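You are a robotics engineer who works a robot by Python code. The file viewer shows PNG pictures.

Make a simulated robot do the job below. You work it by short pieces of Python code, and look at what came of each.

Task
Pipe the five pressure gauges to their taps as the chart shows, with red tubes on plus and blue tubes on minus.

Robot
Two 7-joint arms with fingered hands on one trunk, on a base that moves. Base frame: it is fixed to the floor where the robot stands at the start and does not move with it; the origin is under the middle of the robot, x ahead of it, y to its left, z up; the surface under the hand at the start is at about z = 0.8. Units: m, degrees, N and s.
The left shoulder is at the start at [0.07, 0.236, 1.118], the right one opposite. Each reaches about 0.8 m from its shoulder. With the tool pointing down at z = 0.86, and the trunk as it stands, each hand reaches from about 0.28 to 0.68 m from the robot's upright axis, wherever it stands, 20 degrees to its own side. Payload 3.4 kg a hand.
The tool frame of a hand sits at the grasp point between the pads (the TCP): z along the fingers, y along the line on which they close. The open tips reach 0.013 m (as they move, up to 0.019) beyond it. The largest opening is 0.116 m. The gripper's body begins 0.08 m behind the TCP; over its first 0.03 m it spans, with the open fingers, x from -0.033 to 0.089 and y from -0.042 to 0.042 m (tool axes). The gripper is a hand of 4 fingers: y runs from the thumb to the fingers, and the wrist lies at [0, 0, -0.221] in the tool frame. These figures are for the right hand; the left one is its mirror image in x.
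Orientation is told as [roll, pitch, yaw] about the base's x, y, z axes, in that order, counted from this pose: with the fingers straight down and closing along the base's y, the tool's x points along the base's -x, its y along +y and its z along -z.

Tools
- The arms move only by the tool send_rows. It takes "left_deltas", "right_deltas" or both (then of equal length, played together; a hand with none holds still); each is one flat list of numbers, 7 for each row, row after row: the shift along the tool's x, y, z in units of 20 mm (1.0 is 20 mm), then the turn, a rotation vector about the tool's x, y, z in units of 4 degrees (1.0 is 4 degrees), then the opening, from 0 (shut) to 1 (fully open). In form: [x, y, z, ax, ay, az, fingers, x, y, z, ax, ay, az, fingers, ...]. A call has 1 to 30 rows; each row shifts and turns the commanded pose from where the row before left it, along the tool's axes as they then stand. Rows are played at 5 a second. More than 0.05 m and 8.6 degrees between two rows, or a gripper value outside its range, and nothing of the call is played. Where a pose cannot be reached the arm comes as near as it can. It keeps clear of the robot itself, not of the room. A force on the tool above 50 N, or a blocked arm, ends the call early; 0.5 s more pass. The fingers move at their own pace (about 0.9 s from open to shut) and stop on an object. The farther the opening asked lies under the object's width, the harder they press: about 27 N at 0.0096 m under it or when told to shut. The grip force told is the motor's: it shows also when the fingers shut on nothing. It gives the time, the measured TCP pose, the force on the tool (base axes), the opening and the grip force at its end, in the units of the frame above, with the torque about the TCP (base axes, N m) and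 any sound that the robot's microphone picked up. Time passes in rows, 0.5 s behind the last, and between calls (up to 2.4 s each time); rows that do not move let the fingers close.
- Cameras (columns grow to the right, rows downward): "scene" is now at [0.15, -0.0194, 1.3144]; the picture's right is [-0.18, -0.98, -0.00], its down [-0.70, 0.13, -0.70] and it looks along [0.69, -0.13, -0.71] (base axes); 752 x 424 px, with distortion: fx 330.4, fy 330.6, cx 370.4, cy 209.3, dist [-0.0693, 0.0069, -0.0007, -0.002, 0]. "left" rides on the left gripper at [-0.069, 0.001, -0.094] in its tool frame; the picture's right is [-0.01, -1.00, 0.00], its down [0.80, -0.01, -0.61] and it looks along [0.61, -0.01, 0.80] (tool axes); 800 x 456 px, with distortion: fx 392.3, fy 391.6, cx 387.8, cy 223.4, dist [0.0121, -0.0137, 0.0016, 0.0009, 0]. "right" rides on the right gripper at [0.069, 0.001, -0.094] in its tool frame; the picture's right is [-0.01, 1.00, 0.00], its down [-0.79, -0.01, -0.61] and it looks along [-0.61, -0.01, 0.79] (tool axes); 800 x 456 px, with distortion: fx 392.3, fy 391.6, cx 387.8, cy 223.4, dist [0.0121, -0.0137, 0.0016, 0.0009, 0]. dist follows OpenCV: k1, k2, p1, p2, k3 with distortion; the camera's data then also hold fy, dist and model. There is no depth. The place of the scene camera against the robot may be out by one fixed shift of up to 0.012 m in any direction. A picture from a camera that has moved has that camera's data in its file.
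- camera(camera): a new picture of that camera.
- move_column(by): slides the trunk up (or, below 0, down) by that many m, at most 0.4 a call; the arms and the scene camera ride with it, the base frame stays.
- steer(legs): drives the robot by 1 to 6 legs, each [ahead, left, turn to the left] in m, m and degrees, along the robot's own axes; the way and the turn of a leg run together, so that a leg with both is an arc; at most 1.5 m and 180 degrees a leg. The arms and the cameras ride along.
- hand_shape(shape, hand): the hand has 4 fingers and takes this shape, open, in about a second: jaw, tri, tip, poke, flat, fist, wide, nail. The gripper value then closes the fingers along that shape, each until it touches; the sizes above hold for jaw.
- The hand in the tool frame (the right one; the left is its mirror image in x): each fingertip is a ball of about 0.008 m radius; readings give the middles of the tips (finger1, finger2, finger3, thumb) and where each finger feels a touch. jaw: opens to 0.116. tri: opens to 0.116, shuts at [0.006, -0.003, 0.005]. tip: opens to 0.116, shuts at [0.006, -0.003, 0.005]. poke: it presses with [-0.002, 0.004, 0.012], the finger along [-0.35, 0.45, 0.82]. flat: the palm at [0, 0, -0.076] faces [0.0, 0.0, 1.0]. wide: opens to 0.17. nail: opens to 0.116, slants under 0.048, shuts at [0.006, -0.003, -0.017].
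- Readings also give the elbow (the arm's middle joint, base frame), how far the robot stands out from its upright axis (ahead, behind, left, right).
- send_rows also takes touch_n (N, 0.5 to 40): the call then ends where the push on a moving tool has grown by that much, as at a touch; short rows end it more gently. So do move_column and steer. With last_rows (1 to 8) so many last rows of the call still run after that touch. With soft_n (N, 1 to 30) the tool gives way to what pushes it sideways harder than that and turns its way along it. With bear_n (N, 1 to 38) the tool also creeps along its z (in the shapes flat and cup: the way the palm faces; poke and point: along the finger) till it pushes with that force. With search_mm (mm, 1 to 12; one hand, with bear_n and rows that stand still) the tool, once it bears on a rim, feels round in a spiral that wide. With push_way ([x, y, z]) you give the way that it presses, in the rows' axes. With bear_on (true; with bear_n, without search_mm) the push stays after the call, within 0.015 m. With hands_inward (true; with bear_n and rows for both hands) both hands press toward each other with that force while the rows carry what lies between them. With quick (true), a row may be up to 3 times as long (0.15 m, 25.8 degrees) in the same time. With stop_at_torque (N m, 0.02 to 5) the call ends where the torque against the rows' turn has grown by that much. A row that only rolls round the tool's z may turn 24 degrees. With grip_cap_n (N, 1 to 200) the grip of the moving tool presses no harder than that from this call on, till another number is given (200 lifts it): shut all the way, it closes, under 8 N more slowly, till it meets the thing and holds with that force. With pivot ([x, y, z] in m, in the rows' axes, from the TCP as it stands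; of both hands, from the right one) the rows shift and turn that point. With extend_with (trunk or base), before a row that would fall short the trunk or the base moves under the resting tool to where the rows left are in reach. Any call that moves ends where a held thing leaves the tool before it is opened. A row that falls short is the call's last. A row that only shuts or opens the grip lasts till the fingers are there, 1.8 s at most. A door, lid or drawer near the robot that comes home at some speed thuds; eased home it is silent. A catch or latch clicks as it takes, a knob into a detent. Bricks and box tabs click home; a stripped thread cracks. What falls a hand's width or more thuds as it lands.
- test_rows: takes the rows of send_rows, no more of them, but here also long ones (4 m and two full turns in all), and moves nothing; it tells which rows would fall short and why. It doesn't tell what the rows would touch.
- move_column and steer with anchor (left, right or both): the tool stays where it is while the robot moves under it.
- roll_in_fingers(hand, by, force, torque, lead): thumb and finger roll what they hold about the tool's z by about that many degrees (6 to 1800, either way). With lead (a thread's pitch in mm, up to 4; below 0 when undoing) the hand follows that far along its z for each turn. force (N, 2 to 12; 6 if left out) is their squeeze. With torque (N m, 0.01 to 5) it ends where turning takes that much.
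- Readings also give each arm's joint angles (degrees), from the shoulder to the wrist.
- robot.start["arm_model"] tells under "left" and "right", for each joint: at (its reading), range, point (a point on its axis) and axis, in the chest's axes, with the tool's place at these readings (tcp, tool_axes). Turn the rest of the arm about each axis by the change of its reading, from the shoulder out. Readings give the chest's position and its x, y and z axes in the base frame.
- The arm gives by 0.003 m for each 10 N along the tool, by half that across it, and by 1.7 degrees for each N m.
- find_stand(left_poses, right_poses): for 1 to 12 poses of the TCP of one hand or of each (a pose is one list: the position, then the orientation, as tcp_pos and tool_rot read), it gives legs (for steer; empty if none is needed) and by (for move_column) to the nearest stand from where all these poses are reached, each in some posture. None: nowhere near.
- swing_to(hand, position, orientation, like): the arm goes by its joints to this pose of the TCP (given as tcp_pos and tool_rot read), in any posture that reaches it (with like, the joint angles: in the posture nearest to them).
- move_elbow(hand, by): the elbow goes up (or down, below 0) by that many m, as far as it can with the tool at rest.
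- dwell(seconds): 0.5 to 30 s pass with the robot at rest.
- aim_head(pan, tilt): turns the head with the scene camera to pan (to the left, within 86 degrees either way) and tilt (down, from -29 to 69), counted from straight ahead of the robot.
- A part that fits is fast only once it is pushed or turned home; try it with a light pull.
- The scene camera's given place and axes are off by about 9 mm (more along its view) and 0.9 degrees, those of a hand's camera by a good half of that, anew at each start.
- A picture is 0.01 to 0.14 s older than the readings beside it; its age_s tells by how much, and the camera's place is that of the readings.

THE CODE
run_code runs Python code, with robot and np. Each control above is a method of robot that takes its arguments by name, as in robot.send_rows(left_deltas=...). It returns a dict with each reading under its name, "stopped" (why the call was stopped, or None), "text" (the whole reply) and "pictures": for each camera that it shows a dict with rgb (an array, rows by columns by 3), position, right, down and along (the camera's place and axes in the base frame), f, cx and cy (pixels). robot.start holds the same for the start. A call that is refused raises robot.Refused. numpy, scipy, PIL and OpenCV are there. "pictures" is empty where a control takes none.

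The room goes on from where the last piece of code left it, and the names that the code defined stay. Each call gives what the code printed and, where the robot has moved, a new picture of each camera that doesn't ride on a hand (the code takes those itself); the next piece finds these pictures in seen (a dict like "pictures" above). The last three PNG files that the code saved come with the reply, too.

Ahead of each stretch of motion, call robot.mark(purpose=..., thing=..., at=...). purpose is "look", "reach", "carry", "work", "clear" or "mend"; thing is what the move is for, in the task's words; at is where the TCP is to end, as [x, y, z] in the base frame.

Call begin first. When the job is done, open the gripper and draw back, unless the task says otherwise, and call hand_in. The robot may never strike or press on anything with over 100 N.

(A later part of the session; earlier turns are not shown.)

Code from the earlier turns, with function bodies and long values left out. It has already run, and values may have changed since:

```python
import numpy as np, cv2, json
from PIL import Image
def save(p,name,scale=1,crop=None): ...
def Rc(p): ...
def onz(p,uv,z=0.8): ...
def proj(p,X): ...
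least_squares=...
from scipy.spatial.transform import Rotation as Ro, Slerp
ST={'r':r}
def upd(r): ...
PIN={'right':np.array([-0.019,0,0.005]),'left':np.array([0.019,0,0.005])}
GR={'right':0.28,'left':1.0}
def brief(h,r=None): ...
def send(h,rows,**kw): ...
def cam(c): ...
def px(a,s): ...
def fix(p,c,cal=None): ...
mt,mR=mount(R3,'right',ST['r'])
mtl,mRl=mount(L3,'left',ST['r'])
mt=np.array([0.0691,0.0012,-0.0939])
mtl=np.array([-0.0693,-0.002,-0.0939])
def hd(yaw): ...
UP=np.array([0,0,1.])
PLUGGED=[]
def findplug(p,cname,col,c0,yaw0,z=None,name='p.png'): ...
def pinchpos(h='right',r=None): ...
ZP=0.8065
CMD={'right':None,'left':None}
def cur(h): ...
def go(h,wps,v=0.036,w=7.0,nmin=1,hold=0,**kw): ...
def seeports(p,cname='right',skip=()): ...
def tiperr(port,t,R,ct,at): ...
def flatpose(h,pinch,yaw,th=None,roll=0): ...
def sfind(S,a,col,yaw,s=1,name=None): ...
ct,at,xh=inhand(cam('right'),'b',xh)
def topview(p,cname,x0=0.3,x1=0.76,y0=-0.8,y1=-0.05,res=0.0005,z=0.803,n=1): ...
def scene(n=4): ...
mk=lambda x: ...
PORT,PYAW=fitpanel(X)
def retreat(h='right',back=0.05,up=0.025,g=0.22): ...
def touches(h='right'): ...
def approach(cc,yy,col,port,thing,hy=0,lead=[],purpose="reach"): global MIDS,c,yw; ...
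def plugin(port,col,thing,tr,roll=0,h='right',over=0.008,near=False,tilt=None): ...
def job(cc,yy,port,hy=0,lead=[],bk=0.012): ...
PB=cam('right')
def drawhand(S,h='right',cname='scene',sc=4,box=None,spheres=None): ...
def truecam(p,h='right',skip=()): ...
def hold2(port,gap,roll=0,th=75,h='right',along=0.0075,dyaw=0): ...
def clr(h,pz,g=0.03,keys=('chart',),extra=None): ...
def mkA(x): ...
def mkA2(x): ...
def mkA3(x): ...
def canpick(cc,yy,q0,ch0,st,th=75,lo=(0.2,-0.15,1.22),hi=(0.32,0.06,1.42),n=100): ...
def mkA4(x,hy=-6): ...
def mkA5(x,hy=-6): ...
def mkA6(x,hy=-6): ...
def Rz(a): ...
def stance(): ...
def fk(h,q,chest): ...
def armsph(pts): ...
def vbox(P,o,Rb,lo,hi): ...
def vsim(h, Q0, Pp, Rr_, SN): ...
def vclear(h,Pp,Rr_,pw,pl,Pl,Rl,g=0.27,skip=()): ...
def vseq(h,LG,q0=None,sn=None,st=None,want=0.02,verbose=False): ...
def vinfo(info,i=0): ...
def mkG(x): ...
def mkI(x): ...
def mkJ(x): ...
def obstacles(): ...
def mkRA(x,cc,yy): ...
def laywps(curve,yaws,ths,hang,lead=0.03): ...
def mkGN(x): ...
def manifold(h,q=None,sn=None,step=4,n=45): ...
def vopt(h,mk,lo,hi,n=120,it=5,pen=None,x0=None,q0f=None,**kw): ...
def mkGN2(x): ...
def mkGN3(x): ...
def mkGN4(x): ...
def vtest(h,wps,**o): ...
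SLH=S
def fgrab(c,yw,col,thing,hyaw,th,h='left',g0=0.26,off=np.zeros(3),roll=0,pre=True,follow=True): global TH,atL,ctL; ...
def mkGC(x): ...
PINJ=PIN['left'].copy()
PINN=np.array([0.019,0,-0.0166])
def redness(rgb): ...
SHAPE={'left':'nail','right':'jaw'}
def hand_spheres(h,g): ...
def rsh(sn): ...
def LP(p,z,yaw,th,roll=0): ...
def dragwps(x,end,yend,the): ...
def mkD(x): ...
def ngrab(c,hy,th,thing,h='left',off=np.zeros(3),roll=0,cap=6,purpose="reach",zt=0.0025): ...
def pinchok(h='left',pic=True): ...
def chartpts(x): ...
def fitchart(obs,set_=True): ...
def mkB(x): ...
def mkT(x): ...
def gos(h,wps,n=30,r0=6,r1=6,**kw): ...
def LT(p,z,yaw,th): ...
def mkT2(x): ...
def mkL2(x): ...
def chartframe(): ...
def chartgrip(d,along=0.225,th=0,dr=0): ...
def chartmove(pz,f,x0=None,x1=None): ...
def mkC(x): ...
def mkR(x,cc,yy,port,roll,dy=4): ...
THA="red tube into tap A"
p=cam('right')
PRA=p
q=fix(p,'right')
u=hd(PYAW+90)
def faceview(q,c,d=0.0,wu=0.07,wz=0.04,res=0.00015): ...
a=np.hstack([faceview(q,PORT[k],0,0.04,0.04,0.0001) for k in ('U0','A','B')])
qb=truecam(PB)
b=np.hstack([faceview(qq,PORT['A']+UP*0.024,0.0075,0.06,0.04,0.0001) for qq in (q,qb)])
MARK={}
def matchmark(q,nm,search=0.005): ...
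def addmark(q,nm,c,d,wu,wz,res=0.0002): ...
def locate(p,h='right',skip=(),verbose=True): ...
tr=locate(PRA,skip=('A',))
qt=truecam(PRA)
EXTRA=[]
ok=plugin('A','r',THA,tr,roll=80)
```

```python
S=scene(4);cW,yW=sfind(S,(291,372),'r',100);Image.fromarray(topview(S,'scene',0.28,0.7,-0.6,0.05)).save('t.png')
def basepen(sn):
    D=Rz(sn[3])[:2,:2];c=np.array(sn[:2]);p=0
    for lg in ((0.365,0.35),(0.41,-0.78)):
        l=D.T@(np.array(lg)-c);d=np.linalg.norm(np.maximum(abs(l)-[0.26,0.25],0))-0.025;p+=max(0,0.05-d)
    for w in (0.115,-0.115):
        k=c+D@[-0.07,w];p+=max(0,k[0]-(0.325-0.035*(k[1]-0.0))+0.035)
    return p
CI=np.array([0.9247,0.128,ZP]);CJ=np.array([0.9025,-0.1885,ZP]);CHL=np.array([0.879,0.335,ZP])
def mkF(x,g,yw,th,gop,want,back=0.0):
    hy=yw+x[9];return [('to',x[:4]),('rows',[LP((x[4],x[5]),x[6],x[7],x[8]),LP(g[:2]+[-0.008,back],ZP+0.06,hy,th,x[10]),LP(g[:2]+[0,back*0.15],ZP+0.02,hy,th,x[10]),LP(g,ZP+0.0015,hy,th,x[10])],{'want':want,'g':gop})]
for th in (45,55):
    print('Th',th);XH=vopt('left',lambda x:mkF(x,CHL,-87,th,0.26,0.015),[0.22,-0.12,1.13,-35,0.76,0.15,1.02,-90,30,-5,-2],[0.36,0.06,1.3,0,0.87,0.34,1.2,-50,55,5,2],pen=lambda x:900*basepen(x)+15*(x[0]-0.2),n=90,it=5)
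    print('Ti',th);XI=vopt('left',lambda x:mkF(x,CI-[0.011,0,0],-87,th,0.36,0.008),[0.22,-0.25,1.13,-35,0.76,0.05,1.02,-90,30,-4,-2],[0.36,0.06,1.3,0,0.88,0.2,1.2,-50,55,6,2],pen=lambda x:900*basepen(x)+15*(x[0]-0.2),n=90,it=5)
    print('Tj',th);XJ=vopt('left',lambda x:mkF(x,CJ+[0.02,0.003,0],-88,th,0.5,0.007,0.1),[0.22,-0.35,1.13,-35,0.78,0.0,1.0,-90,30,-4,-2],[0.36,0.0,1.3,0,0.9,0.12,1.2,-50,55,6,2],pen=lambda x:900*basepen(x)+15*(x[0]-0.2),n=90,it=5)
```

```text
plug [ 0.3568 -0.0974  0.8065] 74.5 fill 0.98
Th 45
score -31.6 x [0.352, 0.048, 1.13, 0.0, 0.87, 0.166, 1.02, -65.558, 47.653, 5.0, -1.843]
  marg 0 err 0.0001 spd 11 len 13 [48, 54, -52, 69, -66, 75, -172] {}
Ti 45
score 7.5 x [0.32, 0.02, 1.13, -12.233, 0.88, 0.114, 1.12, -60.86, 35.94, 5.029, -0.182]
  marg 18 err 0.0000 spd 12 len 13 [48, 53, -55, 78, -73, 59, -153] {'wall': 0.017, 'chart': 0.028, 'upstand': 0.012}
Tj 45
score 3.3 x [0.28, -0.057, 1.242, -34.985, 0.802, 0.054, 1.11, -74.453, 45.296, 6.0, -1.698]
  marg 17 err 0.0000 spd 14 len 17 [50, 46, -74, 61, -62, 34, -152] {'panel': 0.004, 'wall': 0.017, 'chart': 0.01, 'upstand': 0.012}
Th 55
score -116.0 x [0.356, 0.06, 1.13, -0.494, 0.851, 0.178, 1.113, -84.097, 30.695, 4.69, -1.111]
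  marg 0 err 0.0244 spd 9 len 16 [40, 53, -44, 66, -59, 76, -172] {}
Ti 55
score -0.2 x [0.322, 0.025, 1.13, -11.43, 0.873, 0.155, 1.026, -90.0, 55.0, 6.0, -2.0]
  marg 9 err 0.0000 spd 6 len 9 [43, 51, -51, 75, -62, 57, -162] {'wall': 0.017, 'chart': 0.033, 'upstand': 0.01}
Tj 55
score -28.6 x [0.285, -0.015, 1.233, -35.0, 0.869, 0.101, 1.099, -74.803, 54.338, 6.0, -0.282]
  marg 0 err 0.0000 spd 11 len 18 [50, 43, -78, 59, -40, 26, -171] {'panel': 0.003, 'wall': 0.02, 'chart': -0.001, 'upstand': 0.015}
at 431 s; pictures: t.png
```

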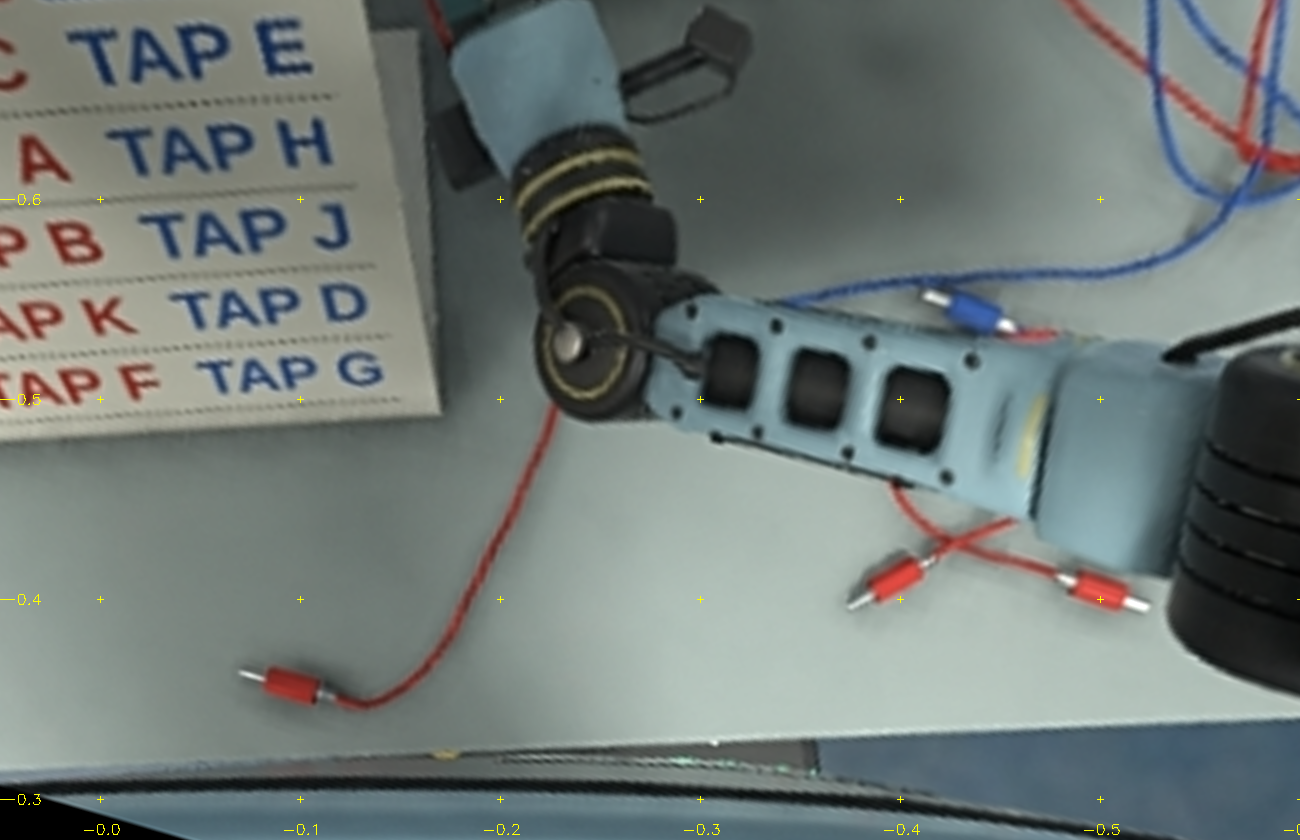

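```python
for th in (20,32):
    print('ThL',th);XH=vopt('left',lambda x:mkF(x,CHL,-87,th,0.26,0.015),[0.22,-0.12,1.13,-35,0.76,0.15,1.02,-90,20,-8,-2],[0.36,0.06,1.3,0,0.87,0.34,1.2,-50,55,10,2],pen=lambda x:900*basepen(x)+15*(x[0]-0.2),n=90,it=5)
CHR=np.array([0.899,-0.108,ZP])
print('ThR');XHR=vopt('left',lambda x:mkF(x,CHR,-88,45,0.26,0.012,0.03),[0.22,-0.3,1.13,-35,0.78,0.0,1.0,-90,30,-4,-2],[0.36,0.0,1.3,0,0.9,0.12,1.2,-50,55,6,2],pen=lambda x:900*basepen(x)+15*(x[0]-0.2),n=90,it=5)
```

```text
ThL 20
score 9.2 x [0.314, 0.017, 1.135, -8.044, 0.843, 0.213, 1.02, -79.095, 43.763, 10.0, -0.99]
  marg 18 err 0.0000 spd 8 len 9 [54, 62, -59, 75, -86, 76, -153] {'upstand': 0.033}
ThL 32
score 1.7 x [0.354, 0.014, 1.13, 0.0, 0.857, 0.248, 1.051, -59.405, 50.979, 10.0, 1.685]
  marg 11 err 0.0000 spd 9 len 11 [50, 61, -56, 79, -77, 70, -160] {}
ThR
score -16.1 x [0.289, -0.069, 1.261, -31.12, 0.827, 0.056, 1.193, -62.418, 48.371, 5.495, 1.823]
  marg 10 err 0.0000 spd 9 len 19 [42, 56, -74, 73, -59, 28, -161] {'panel': -0.006, 'wall': 0.03, 'chart': 0.015}
at 431 s; pictures: none, as the robot has not moved
```

```python
SHAPE['left']='nail';PIN['left']=PINN
XH=vopt('left',lambda x:mkF(x,CHL,-87,20,0.22,0.015),[0.26,-0.05,1.15,-20,0.76,0.15,1.02,-90,20,-4,-2],[0.35,0.05,1.26,0,0.87,0.34,1.2,-50,55,8,2],pen=lambda x:900*basepen(x)+10*(x[0]-0.2)-60*(x[2]-1.15),n=100,it=5)
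SHAPE['left']='jaw';PIN['left']=PINJ
SF=XH[:4].copy();SN_=stance();TH=73
rt=retreat(back=0.04,up=0.04)
def mkP(x):
    pk=flatpose('right',x[:3],x[3],x[4]);cc=np.array([0.65,-0.325,ZP])
    return [('rows',rt+[flatpose('right',[0.61,-0.31,0.95],x[5],x[6],x[7]),pk],{'want':0.008}),('to',SF),('rows',[flatpose('right',Rz(SF[3]-SN_[3])@(x[:3]-SN_[:3])+SF[:3]+[0.001,0,0],x[3]+SF[3],x[4])],{'want':0.06}),('to',SN_),
            ('rows',[flatpose('right',cc-0.012*hd(20)+0.05*UP,20,75),flatpose('right',cc-0.006*hd(20),20,75)],{'want':0.008})]
XP=vopt('right',mkP,[0.48,-0.56,1.04,10,45,5,55,10],[0.56,-0.47,1.16,65,85,40,85,60],n=90,it=4)
```

```text
score 10.3 x [0.345, 0.023, 1.174, -4.036, 0.813, 0.172, 1.038, -58.525, 24.648, 8.0, 1.861]
  marg 18 err 0.0000 spd 15 len 12 [51, 59, -65, 78, -89, 65, -153] {'wall': 0.029, 'upstand': 0.022}
score 3.1 x [0.52, -0.487, 1.04, 53.983, 85.0, 20.827, 85.0, 50.013]
  marg 24 err 0.0000 spd 9 len 14 [32, 99, -96, 118, -144, -54, -79] {'panel': 0.026, 'chart': 0.032}
  marg 25 err 0.0000 spd 0 len 0 [32, 99, -96, 118, -144, -54, -80] {}
  marg 22 err 0.0000 spd 15 len 8 [22, 33, -92, 77, -76, -51, -136] {'table': 0.009}
at 431 s; pictures: none, as the robot has not moved
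```

```python
x=XP;PARK=flatpose('right',[0.52,-0.50,1.075],52,82)
t,R=cur('right');robot.mark(purpose="clear",thing=THA,at=list(PARK[0]))
go('right',[(t,R,0.22)],hold=1)
W=retreat(back=0.035,up=0.04)+[flatpose('right',[0.615,-0.31,0.95],x[5],x[6],x[7])+(0.26,),PARK+(0.26,)]
if vtest('right',W,want=0.008): go('right',W)
S=scene(3);Image.fromarray(topview(S,'scene',0.28,0.8,-0.6,0.05)).save('t.png')
```

```text
right t 432.6 p [0.7115, -0.1936, 0.8779] rot [-86.3, 9.7, 109.9] F [0.0, 0.8, 0.1] w 0.0255 gf 0.2 q [26.4, 7.8, -87.8, 56.2, -81.7, -54.1, -57.1] stop None []
  marg 18 err 0.0000 spd 9 len 14 [31, 108, -92, 125, -144, -51, -75] {'panel': 0.026, 'chart': 0.032}
16 ['every row is in reach']
right t 437.1 p [0.5199, -0.4998, 1.0966] rot [3.0, 81.6, -125.4] F [1.0, -1.2, 0.4] w 0.0294 gf 0.0 q [34.4, 109.2, -95.2, 126.6, -144.9, -49.9, -76.3] stop None []
at 437 s; pictures: scene, t.png
```

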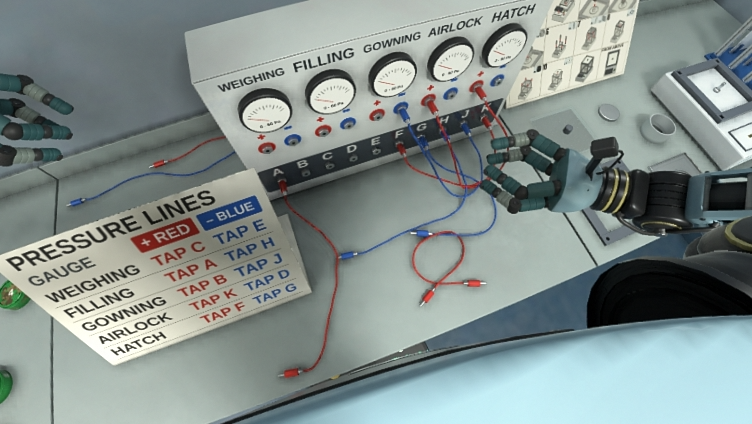

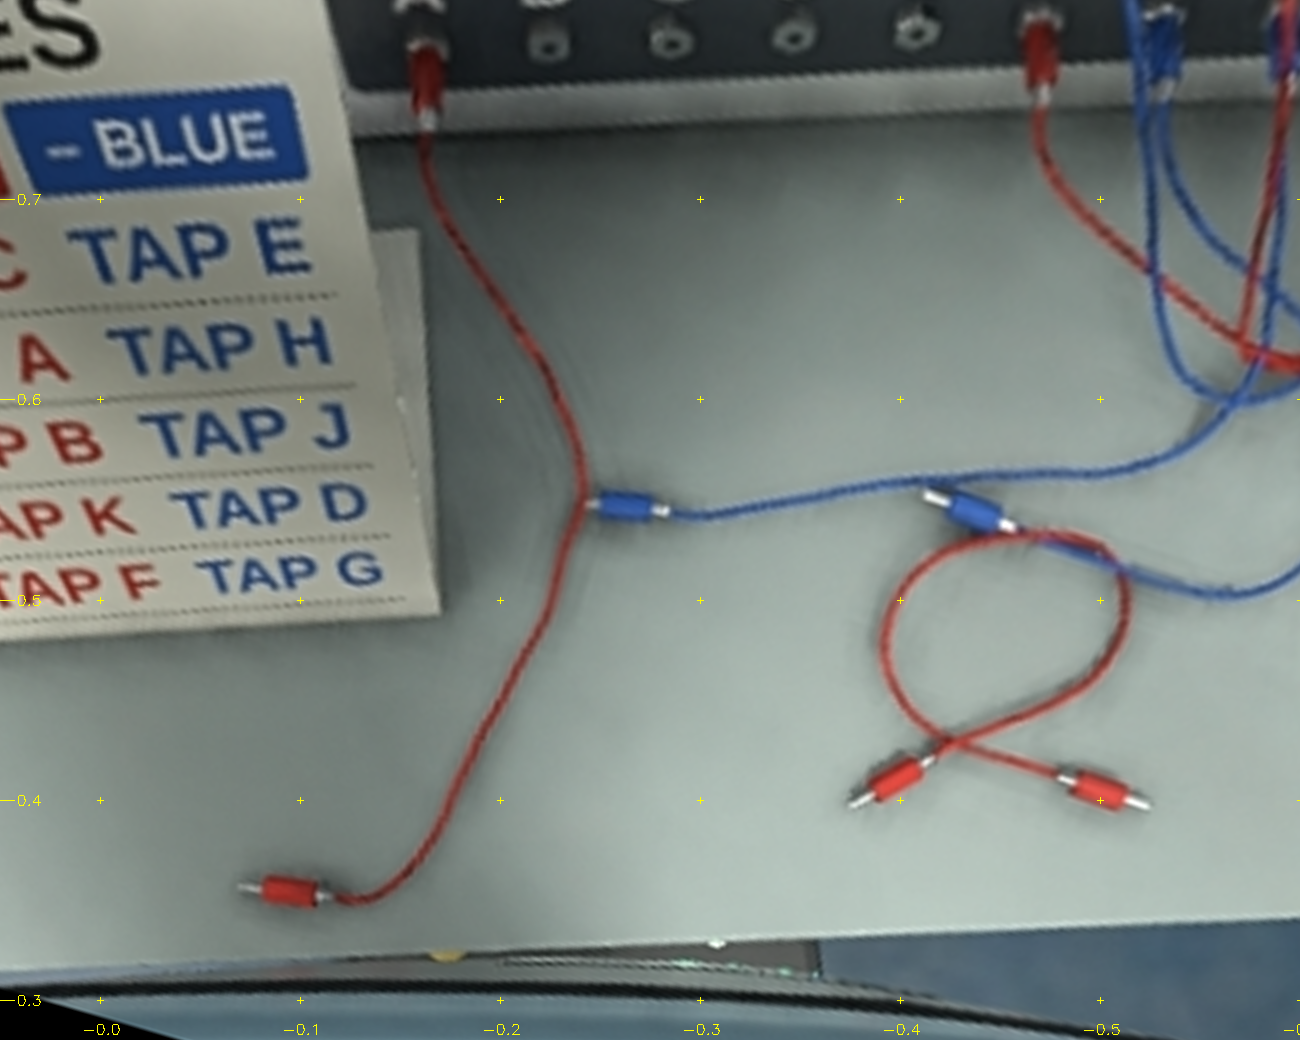

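```python
q=fix(SLH,'scene');save(SLH,'t.png',6,(150,330,290,410));print('leg foot',onz(q,(229,372),0.0),onz(q,(229,372),0.03))
SHAPE['left']='nail';PIN['left']=PINN
SF=np.array([0.328,0.025,1.165,-7]);SN_=np.array([0.205,-0.225,1.335,0.0])
def mkFH(x):
    L=mkF(np.r_[SF,x[:7]],CHL,-87,20,0.22,0.015);return L
XH=vopt('left',mkFH,[0.8,0.2,0.95,-90,15,-2,-1],[0.87,0.34,1.05,-55,40,7,1],n=60,it=3)
```

```text
leg foot [0.3615 0.3692 0.    ] [0.3589 0.3573 0.03  ]
score 10.4 x [0.851, 0.28, 0.971, -83.736, 37.906, 7.0, 1.0]
  marg 16 err 0.0000 spd 12 len 6 [49, 60, -61, 76, -88, 68, -155] {'wall': 0.029, 'upstand': 0.022}
at 437 s; pictures: t.png
```

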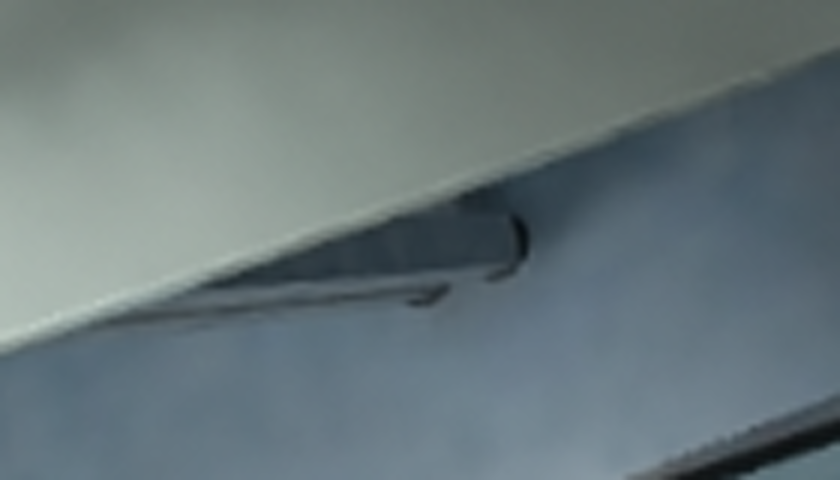

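```python
def goto(sn,anchor=None):
    kw={'anchor':anchor} if anchor else {};s0=stance();d=np.array(sn,float)-s0;t0=ST['r']['time_s']
    if d[2]>0.004: r=upd(robot.move_column(by=float(d[2]),**kw));print('column',r['stopped'],r['time_s']-t0)
    if np.hypot(d[0],d[1])>0.004 or abs(d[3])>1:
        v=Rz(-(s0[3]+d[3]/2))@[d[0],d[1],0]/np.sinc(d[3]/360)
        r=upd(robot.steer(legs=[[float(v[0]),float(v[1]),float(d[3])]],**kw));print('steer',r['stopped'],r['time_s']-t0,[l for l in r['text'].split('\n') if 'bump' in l or 'heard' in l or 'crawl' in l])
        if r['stopped']: CMD['right']=CMD['left']=None;return False
    if d[2]<-0.004: r=upd(robot.move_column(by=float(d[2]),**kw));print('column',r['stopped'],r['time_s']-t0)
    CMD['right']=CMD['left']=None;print('stance',stance().round(3));return True
def setshape(s,h='left'):
    r=upd(robot.hand_shape(shape=s,hand=h));GR[h]=1.0;CMD[h]=None;SHAPE[h]=s;PIN[h]=PINN if s=='nail' else PINJ
THH="blue tube behind the chart"
robot.mark(purpose="reach",thing=THH,at=list(LP(CHL,ZP,-80,20)[0]))
setshape('nail');ok=goto(SF);brief('left');brief('right');print(ST['r']['left_elbow'])
L=cam('left');save(L,'l.png',1.5);c,yw=findplug(L,'left','b',CHL,93)
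```

```text
steer None 2.1999999999999886 []
column None 4.699999999999989
stance [ 0.325  0.032  1.166 -7.6  ]
left t 442.7 p [0.8551, 0.246, 1.015] rot [-9.5, -35.1, -82.1] F [0.4, -0.1, 0.5] w 0.1162 gf 0.2 q [65.2, 62.8, -51.1, 85.0, -68.1, 93.2, -145.3] stop None []
right t 442.7 p [0.6047, -0.2742, 0.9244] rot [3.0, 81.8, -132.8] F [-0.6, -0.4, -1.2] w 0.0294 gf 0.0 q [34.1, 108.9, -95.0, 126.4, -144.7, -49.9, -76.4] stop None []
[0.5901, 0.4714, 1.1199]
plug [0.8866 0.3381 0.8065] 92.8 fill 0.97
at 443 s; pictures: scene, l.png, p.png
```

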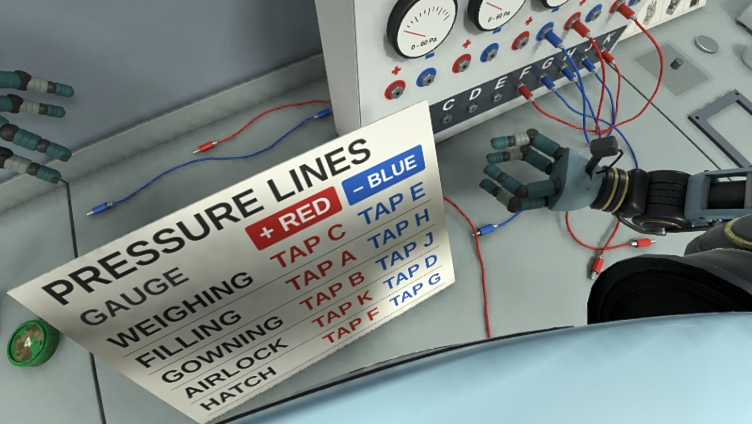

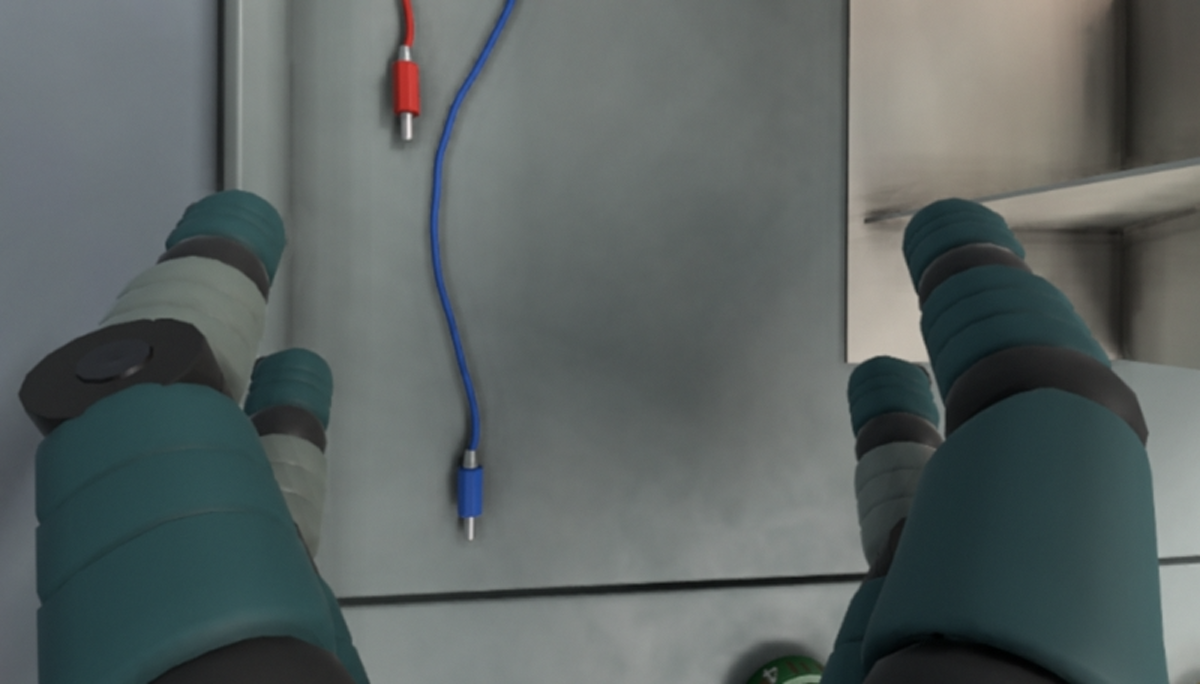

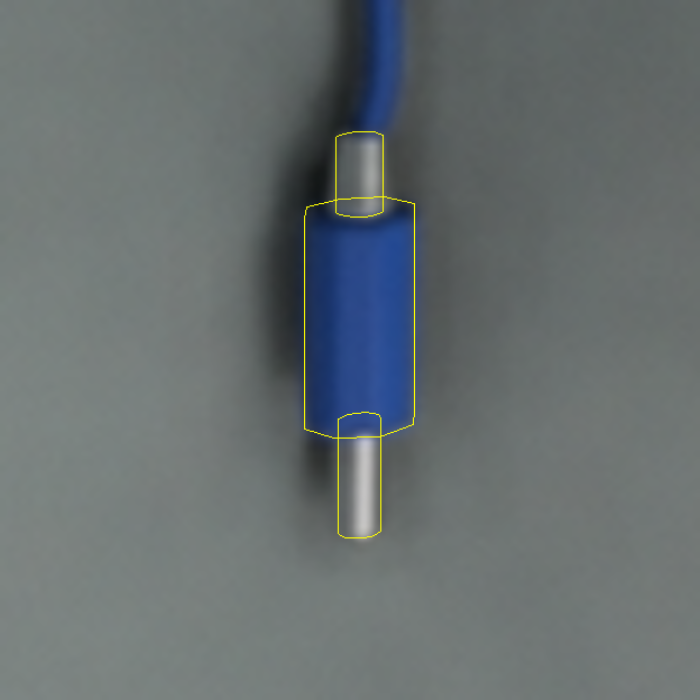

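```python
q=fix(L,'left');LH_=L;o=PORT['A']*[1,1,0];n=hd(PYAW)
print('upstand foot d',[round(float((onz(q,px(a,1.5),0.8)-o)@n),4) for a in [(291,80),(287,280)]],'top',[round(float((onz(q,px(a,1.5),0.86)-o)@n),4) for a in [(243,100),(222,100)]])
ci,yi=findplug(L,'left','r',CI,94,name=None);print('Ti d',(ci-o)@n)
hy=yw-180+3;W=[LP(c[:2]+[-0.012,-0.03],0.93,hy,28,-3)+(0.3,),LP(c[:2]+[-0.002,0],ZP+0.045,hy,22)+(0.21,)]
if vtest('left',W+[LP(c,ZP+0.002,hy,22)],g=0.22):
    go('left',W,v=0.03);L=cam('left');save(L,'l.png',1.5);c,yw=findplug(L,'left','b',c,yw)
```

```text
upstand foot d [0.2723, 0.2741] top [0.2716, 0.2798]
plug [0.93   0.127  0.8065] 94.0 fill 0.97
Ti d 0.2133752010192335
  marg 9 err 0.0000 spd 4 len 6 [50, 57, -60, 70, -85, 71, -162] {'wall': 0.022, 'upstand': 0.015}
8 ['every row is in reach']
left t 445.6 p [0.8849, 0.314, 0.8422] rot [0.1, -22.4, -84.2] F [0.0, 0.2, 0.4] w 0.0236 gf 0.0 q [52.4, 62.1, -58.0, 77.5, -84.8, 75.5, -159.2] stop None []
plug [0.8891 0.3351 0.8065] 92.4 fill 0.98
at 446 s; pictures: scene, l.png, p.png
```

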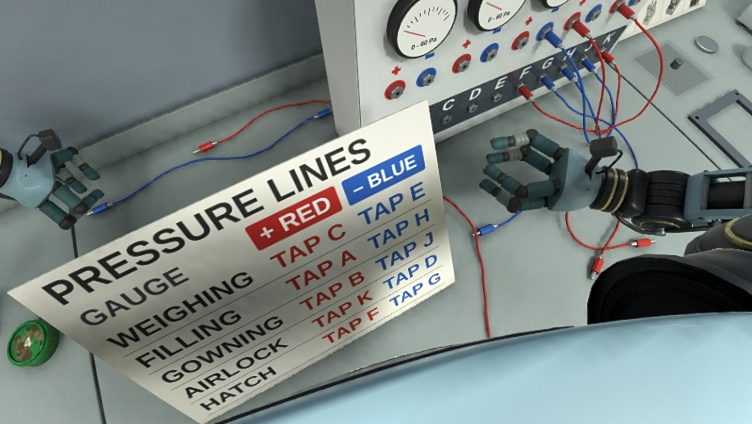

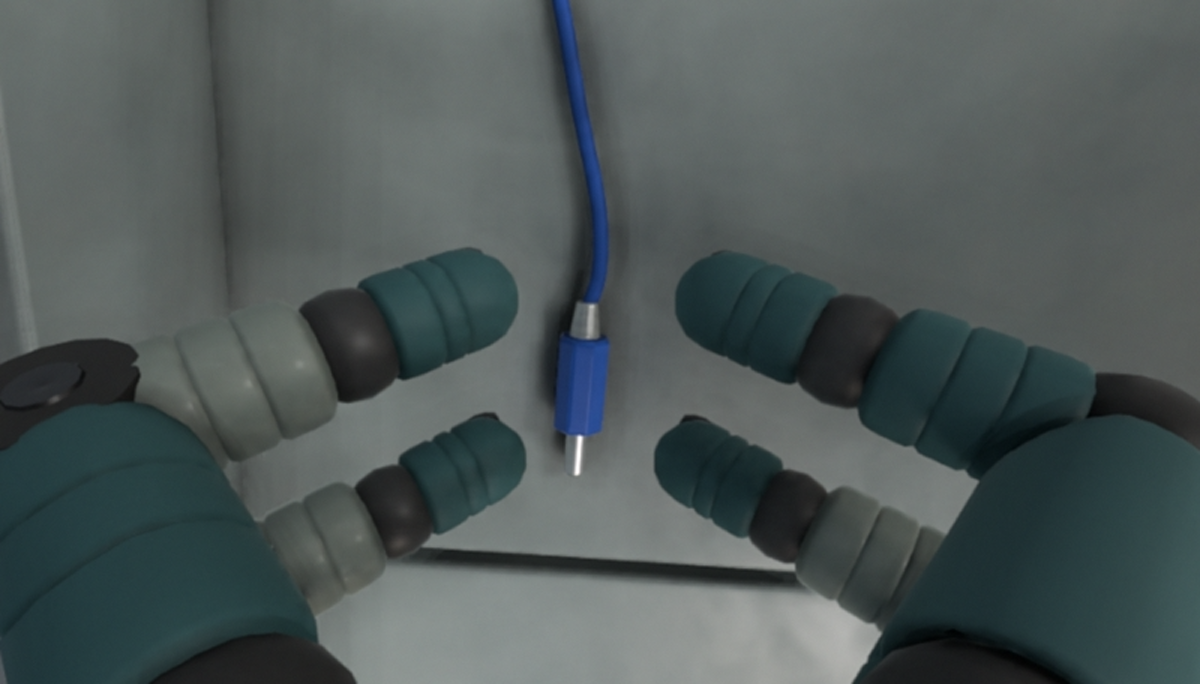

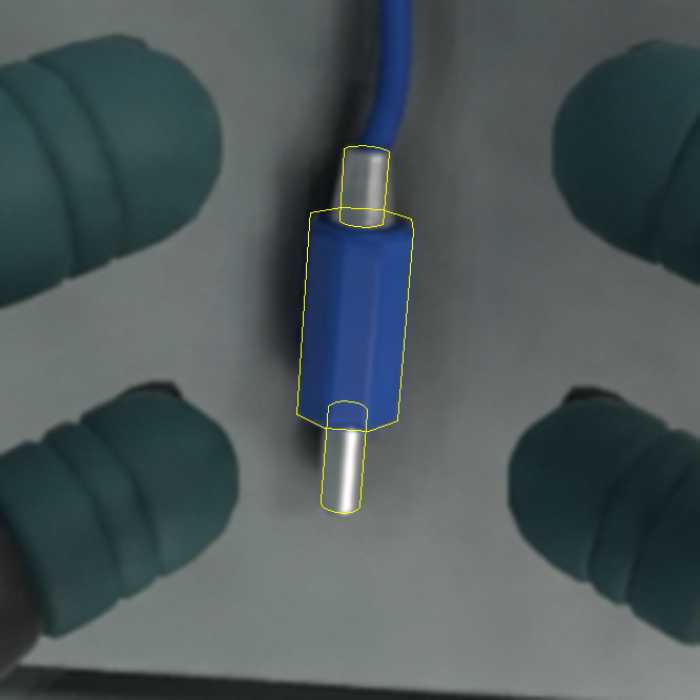

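```python
ok=ngrab(c,-84.5,22,THH,cap=7)
if ok:
    t,R=cur('left');robot.mark(purpose="carry",thing=THH,at=[0.44,-0.09,0.80])
    go('left',[(t+[-0.008,-0.004,0.03],R)],v=0.01);pinchok()
```

```text
left t 446.8 p [0.8862, 0.3106, 0.8097] rot [0.1, -22.0, -84.3] F [-0.8, -0.1, -0.8] w 0.0236 gf 0.0 q [50.2, 59.4, -59.1, 74.0, -86.2, 72.1, -161.2] stop None []
left t 448.3 p [0.8899, 0.3114, 0.8018] rot [0.1, -21.9, -84.4] F [-0.3, 0.3, 0.5] w 0.0239 gf 0.0 q [49.9, 58.3, -59.4, 72.3, -86.5, 71.6, -162.1] stop stopped in row 5 (left hand): the force on the tool changed by as much as was asked; the commanded pose now lies on the row's line, as far along as the tool got ["stopped in row 5 (left hand): the force on the tool changed by as much as was asked; the commanded pose now lies on the row's line, as far along as the tool got"]
[0.8875 0.3351 0.8101] [0.8891 0.3351 0.809 ] [None, None, None, None]
STOP: no proper touch
at 448 s; pictures: scene, l.png
```

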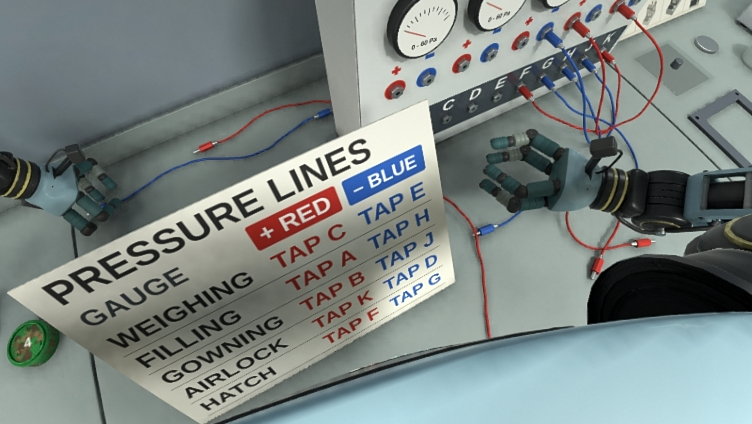

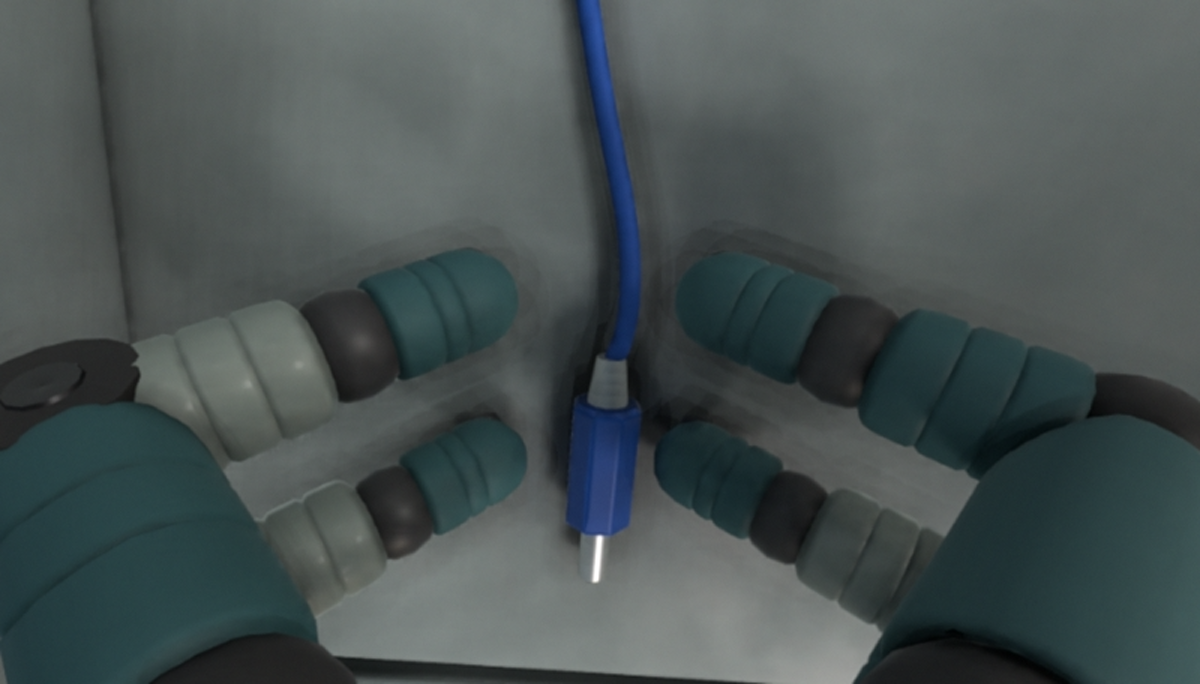

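```python
r=send('left',[[0,0,0,0,0,0,0.21]]*2,bear_n=4.5);CMD['left']=None;print(pinchpos('left'),touches('left'))
if any(t_ is not None for t_ in touches('left')[1:3]):
    r=send('left',[[0,0,0,0,0,0,0]]*3,grip_cap_n=7,bear_n=4.5);CMD['left']=None
    if pinchok():
        t,R=cur('left');robot.mark(purpose="carry",thing=THH,at=[0.44,-0.09,0.80])
        go('left',[(t+[-0.008,-0.004,0.03],R)],v=0.01);pinchok()
```

```text
left t 449.0 p [0.8887, 0.3116, 0.8018] rot [0.2, -21.9, -84.4] F [0.3, 0.6, 3.5] w 0.0239 gf 0.0 q [49.9, 58.1, -59.4, 72.2, -86.6, 71.4, -162.1] stop None ['left_touch: [-, [0.023, 0.0179, -0.0089], [0.0233, -0.018, -0.0091], -]']
[0.8863 0.3353 0.8101] [None, [0.023, 0.0179, -0.0089], [0.0233, -0.018, -0.0091], None]
left t 450.6 p [0.8892, 0.3099, 0.7994] rot [0.1, -21.9, -84.4] F [-1.2, 0.4, 2.4] w 0.0017 gf 6.8 q [49.9, 57.9, -59.5, 72.0, -86.7, 71.4, -162.1] stop None ['left_touch: [-, [0.0193, 0.0054, -0.0159], [0.0187, -0.0082, -0.0159], -]']
pinch width 0.025 contact offset mm [-0.  -0.5  2.8]
left t 452.2 p [0.8803, 0.3086, 0.828] rot [0.2, -21.9, -84.4] F [0.1, -0.7, -0.1] w 0.0016 gf 7.2 q [50.8, 61.5, -58.4, 78.2, -86.0, 73.4, -158.5] stop None ['left_touch: [-, [0.0198, 0.0068, -0.0168], [0.0191, -0.0075, -0.0176], -]']
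pinch width 0.026 contact offset mm [0.4 0.1 1. ]
at 452 s; pictures: scene, l.png
```

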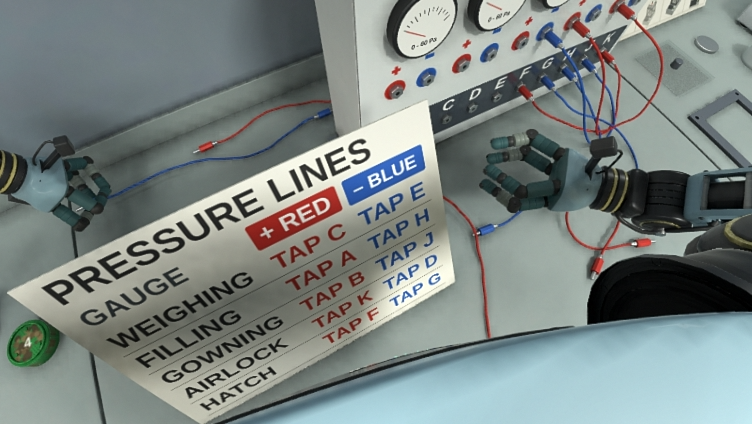

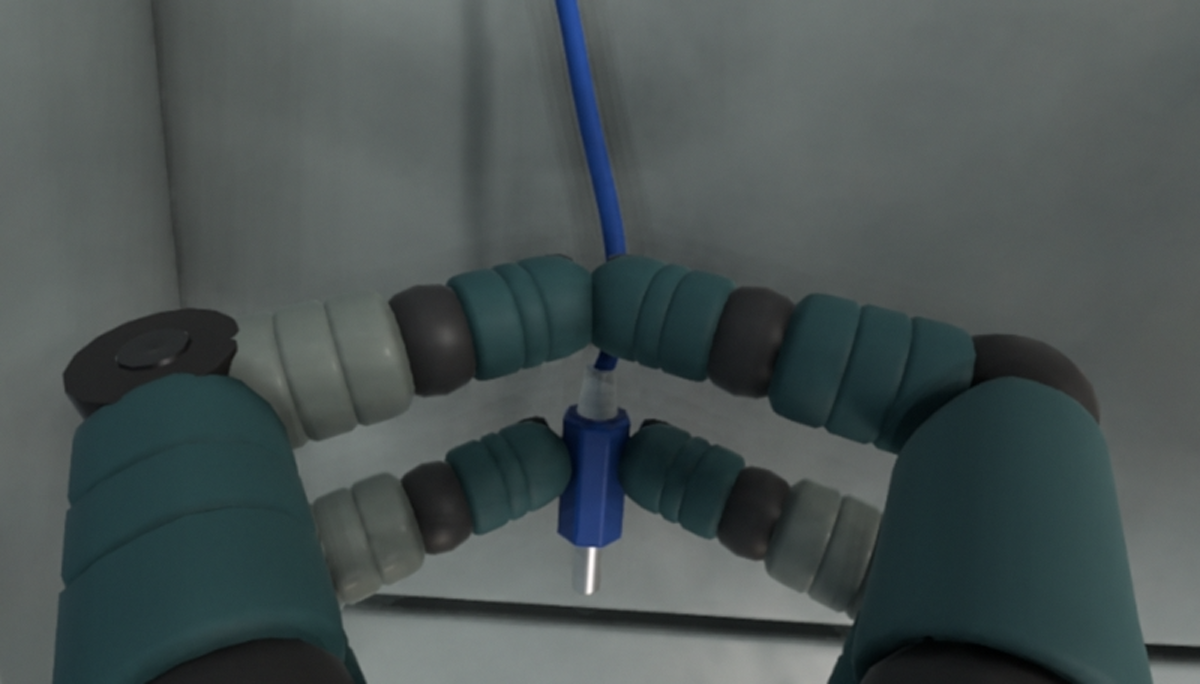

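```python
def laytail(x,end): return [LP((0.563,-0.265),1.193,x[0],x[1]),LP((0.511,-0.258),1.111,x[2],x[3]),LP((0.46,-0.21),1.02,x[4],x[5]),LP((end[0]+0.02,end[1]-0.027),0.94,x[6],x[7]),LP((end[0]+0.003,end[1]+0.008),0.87,-92,x[8]),LP(end,0.815,-88,x[8])]
LAYLO=[-100,15,-115,15,-122,20,-115,20,20];LAYHI=[-60,45,-85,50,-90,52,-85,50,42]
def mkH(x):
    return [('rows',[LP((x[0],x[1]),0.975,x[2],x[3])],{'g':0.08}),('to',SN_),
      ('rows',[LT((0.745,0.03),1.25,x[4],x[5]),LT((0.735,0.02),1.30,x[4],x[5]),LT((0.73,0.015),1.355,x[4],x[5])],{'g':0.08}),
      ('rows',[LT((0.695,-0.10),1.365,x[6],x[7]),LT((0.685,-0.21),1.36,(x[6]+x[8])/2,(x[7]+x[9])/2),LT((0.678,-0.32),1.295,x[8],x[9])],{'g':0.08}),
      ('rows',[LT((0.675,-0.322),1.272,x[8],x[9])]+laytail(x[10:19],(0.425,-0.10)),{'g':0.2,'want':0.012})]
XHc=vopt('left',mkH,[0.82,0.28,-85,20,-75,22,-70,24,-75,22]+LAYLO,[0.88,0.33,-55,40,-35,45,-35,48,-45,42]+LAYHI,n=120,it=5,pen=lambda x:0.05*(x[5]+x[7]+x[9]))
```

```text
score -7.5 x [0.871, 0.29, -82.457, 34.339, -51.988, 39.105, -70.0, 39.456, -63.333, 23.51, -85.468, 30.16, -104.685, 30.036, -122.0, 43.215, -114.087, 41.279, 25.56]
  marg 16 err 0.0000 spd 3 len 4 [57, 67, -50, 88, -73, 80, -148] {'wall': 0.033}
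  marg 22 err 0.0000 spd 9 len 6 [76, 71, -38, 99, -72, 92, -108] {}
  marg 18 err 0.0000 spd 7 len 9 [91, 21, -64, 100, -89, 93, -74] {}
  marg 16 err 0.0000 spd 14 len 18 [23, 54, -89, 114, -143, 38, -107] {'chart': 0.008, 'gus': 0.034}
at 452 s; pictures: none, as the robot has not moved
```

```python
x=XHc;LG=mkH(x)
go('left',LG[0][1],v=0.03,grip_cap_n=10);pinchok(pic=False)
ok=goto(SN_);brief('left');brief('right');pinchok();print(pinchpos('left'))
```

```text
left t 453.8 p [0.8707, 0.2664, 0.9707] rot [-0.3, -34.4, -82.5] F [1.0, -0.4, -0.7] w 0.0016 gf 10.2 q [56.5, 68.2, -49.1, 89.8, -72.7, 81.0, -148.8] stop None ['left_touch: [-, [0.0194, 0.0056, -0.0172], [0.0186, -0.0073, -0.0169], -]']
pinch width 0.0225 contact offset mm [-0.4 -0.5  1. ]
column None 2.6999999999999886
steer None 5.300000000000011 []
stance [ 0.208 -0.221  1.334  0.4  ]
left t 459.1 p [0.7148, 0.0876, 1.1407] rot [-0.3, -34.3, -74.5] F [-0.2, 0.1, 0.4] w 0.0018 gf 10.1 q [56.8, 68.6, -49.8, 89.9, -72.3, 80.6, -149.0] stop None ['left_touch: [-, [0.0199, 0.0062, -0.0162], [0.0187, -0.007, -0.017], -]']
right t 459.1 p [0.5265, -0.4863, 1.0922] rot [2.6, 81.8, -125.0] F [0.3, -0.9, 0.7] w 0.0294 gf 0.0 q [34.2, 108.8, -95.1, 126.3, -144.7, -49.9, -76.4] stop None ['left_touch: [-, [0.0199, 0.0062, -0.0162], [0.0187, -0.007, -0.017], -]']
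pinch width 0.0225 contact offset mm [-0.1 -0.1  1.4]
[0.7082 0.1118 1.1437]
at 460 s; pictures: scene, l.png
```

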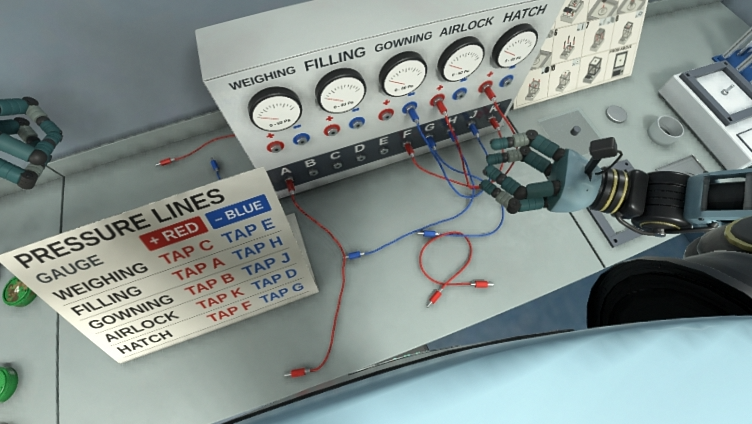

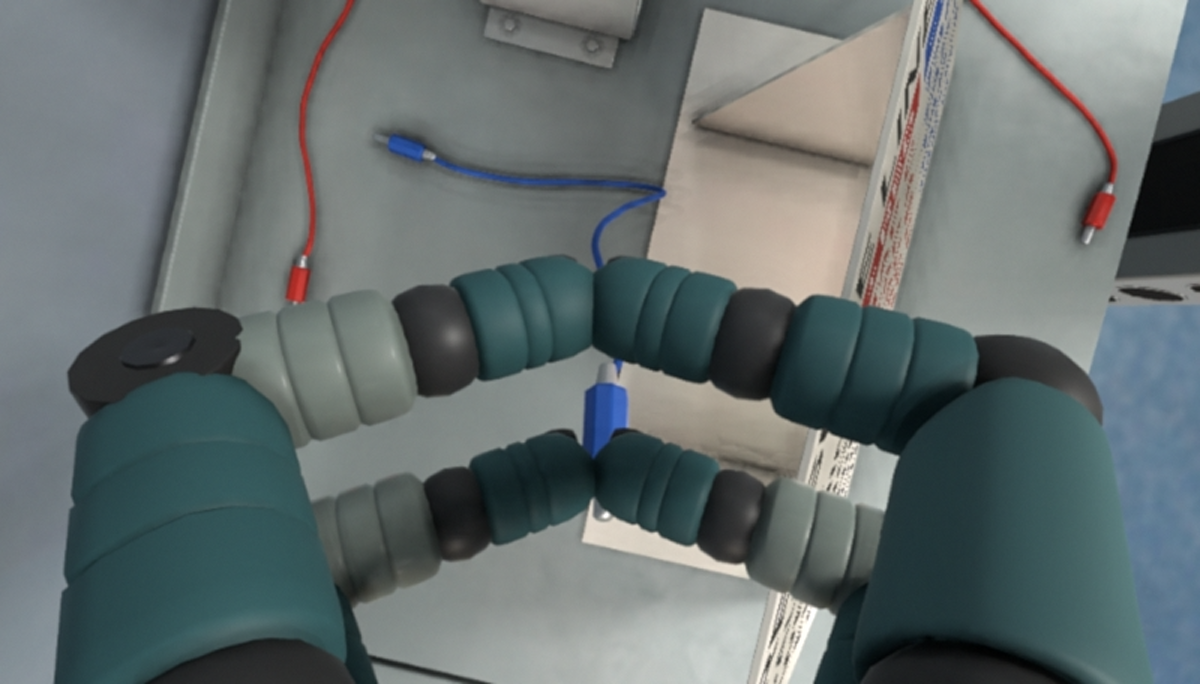

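```python
r=upd(robot.dwell(seconds=0.5));print([l for l in r['text'].split('\n') if 'left_f' in l or 'heard' in l or 'left_touch' in l])
Ls=[cam('left') for i in range(3)];L=dict(Ls[-1]);L['rgb']=np.mean([p['rgb'] for p in Ls],0).round().astype(np.uint8);LF2=L;save(L,'l.png',1.5)
Image.fromarray(topview(L,'left',0.55,1.0,-0.2,0.4)).save('t.png')
```

```text
['left_finger_force: 10.5', 'left_fingertips: [[-0.0193, 0.0057, -0.0184], [0.0187, 0.0061, -0.0209], [0.0194, -0.007, -0.0196], [-0.0188, -0.0043, -0.0177]]']
at 462 s; pictures: scene, l.png, t.png
```

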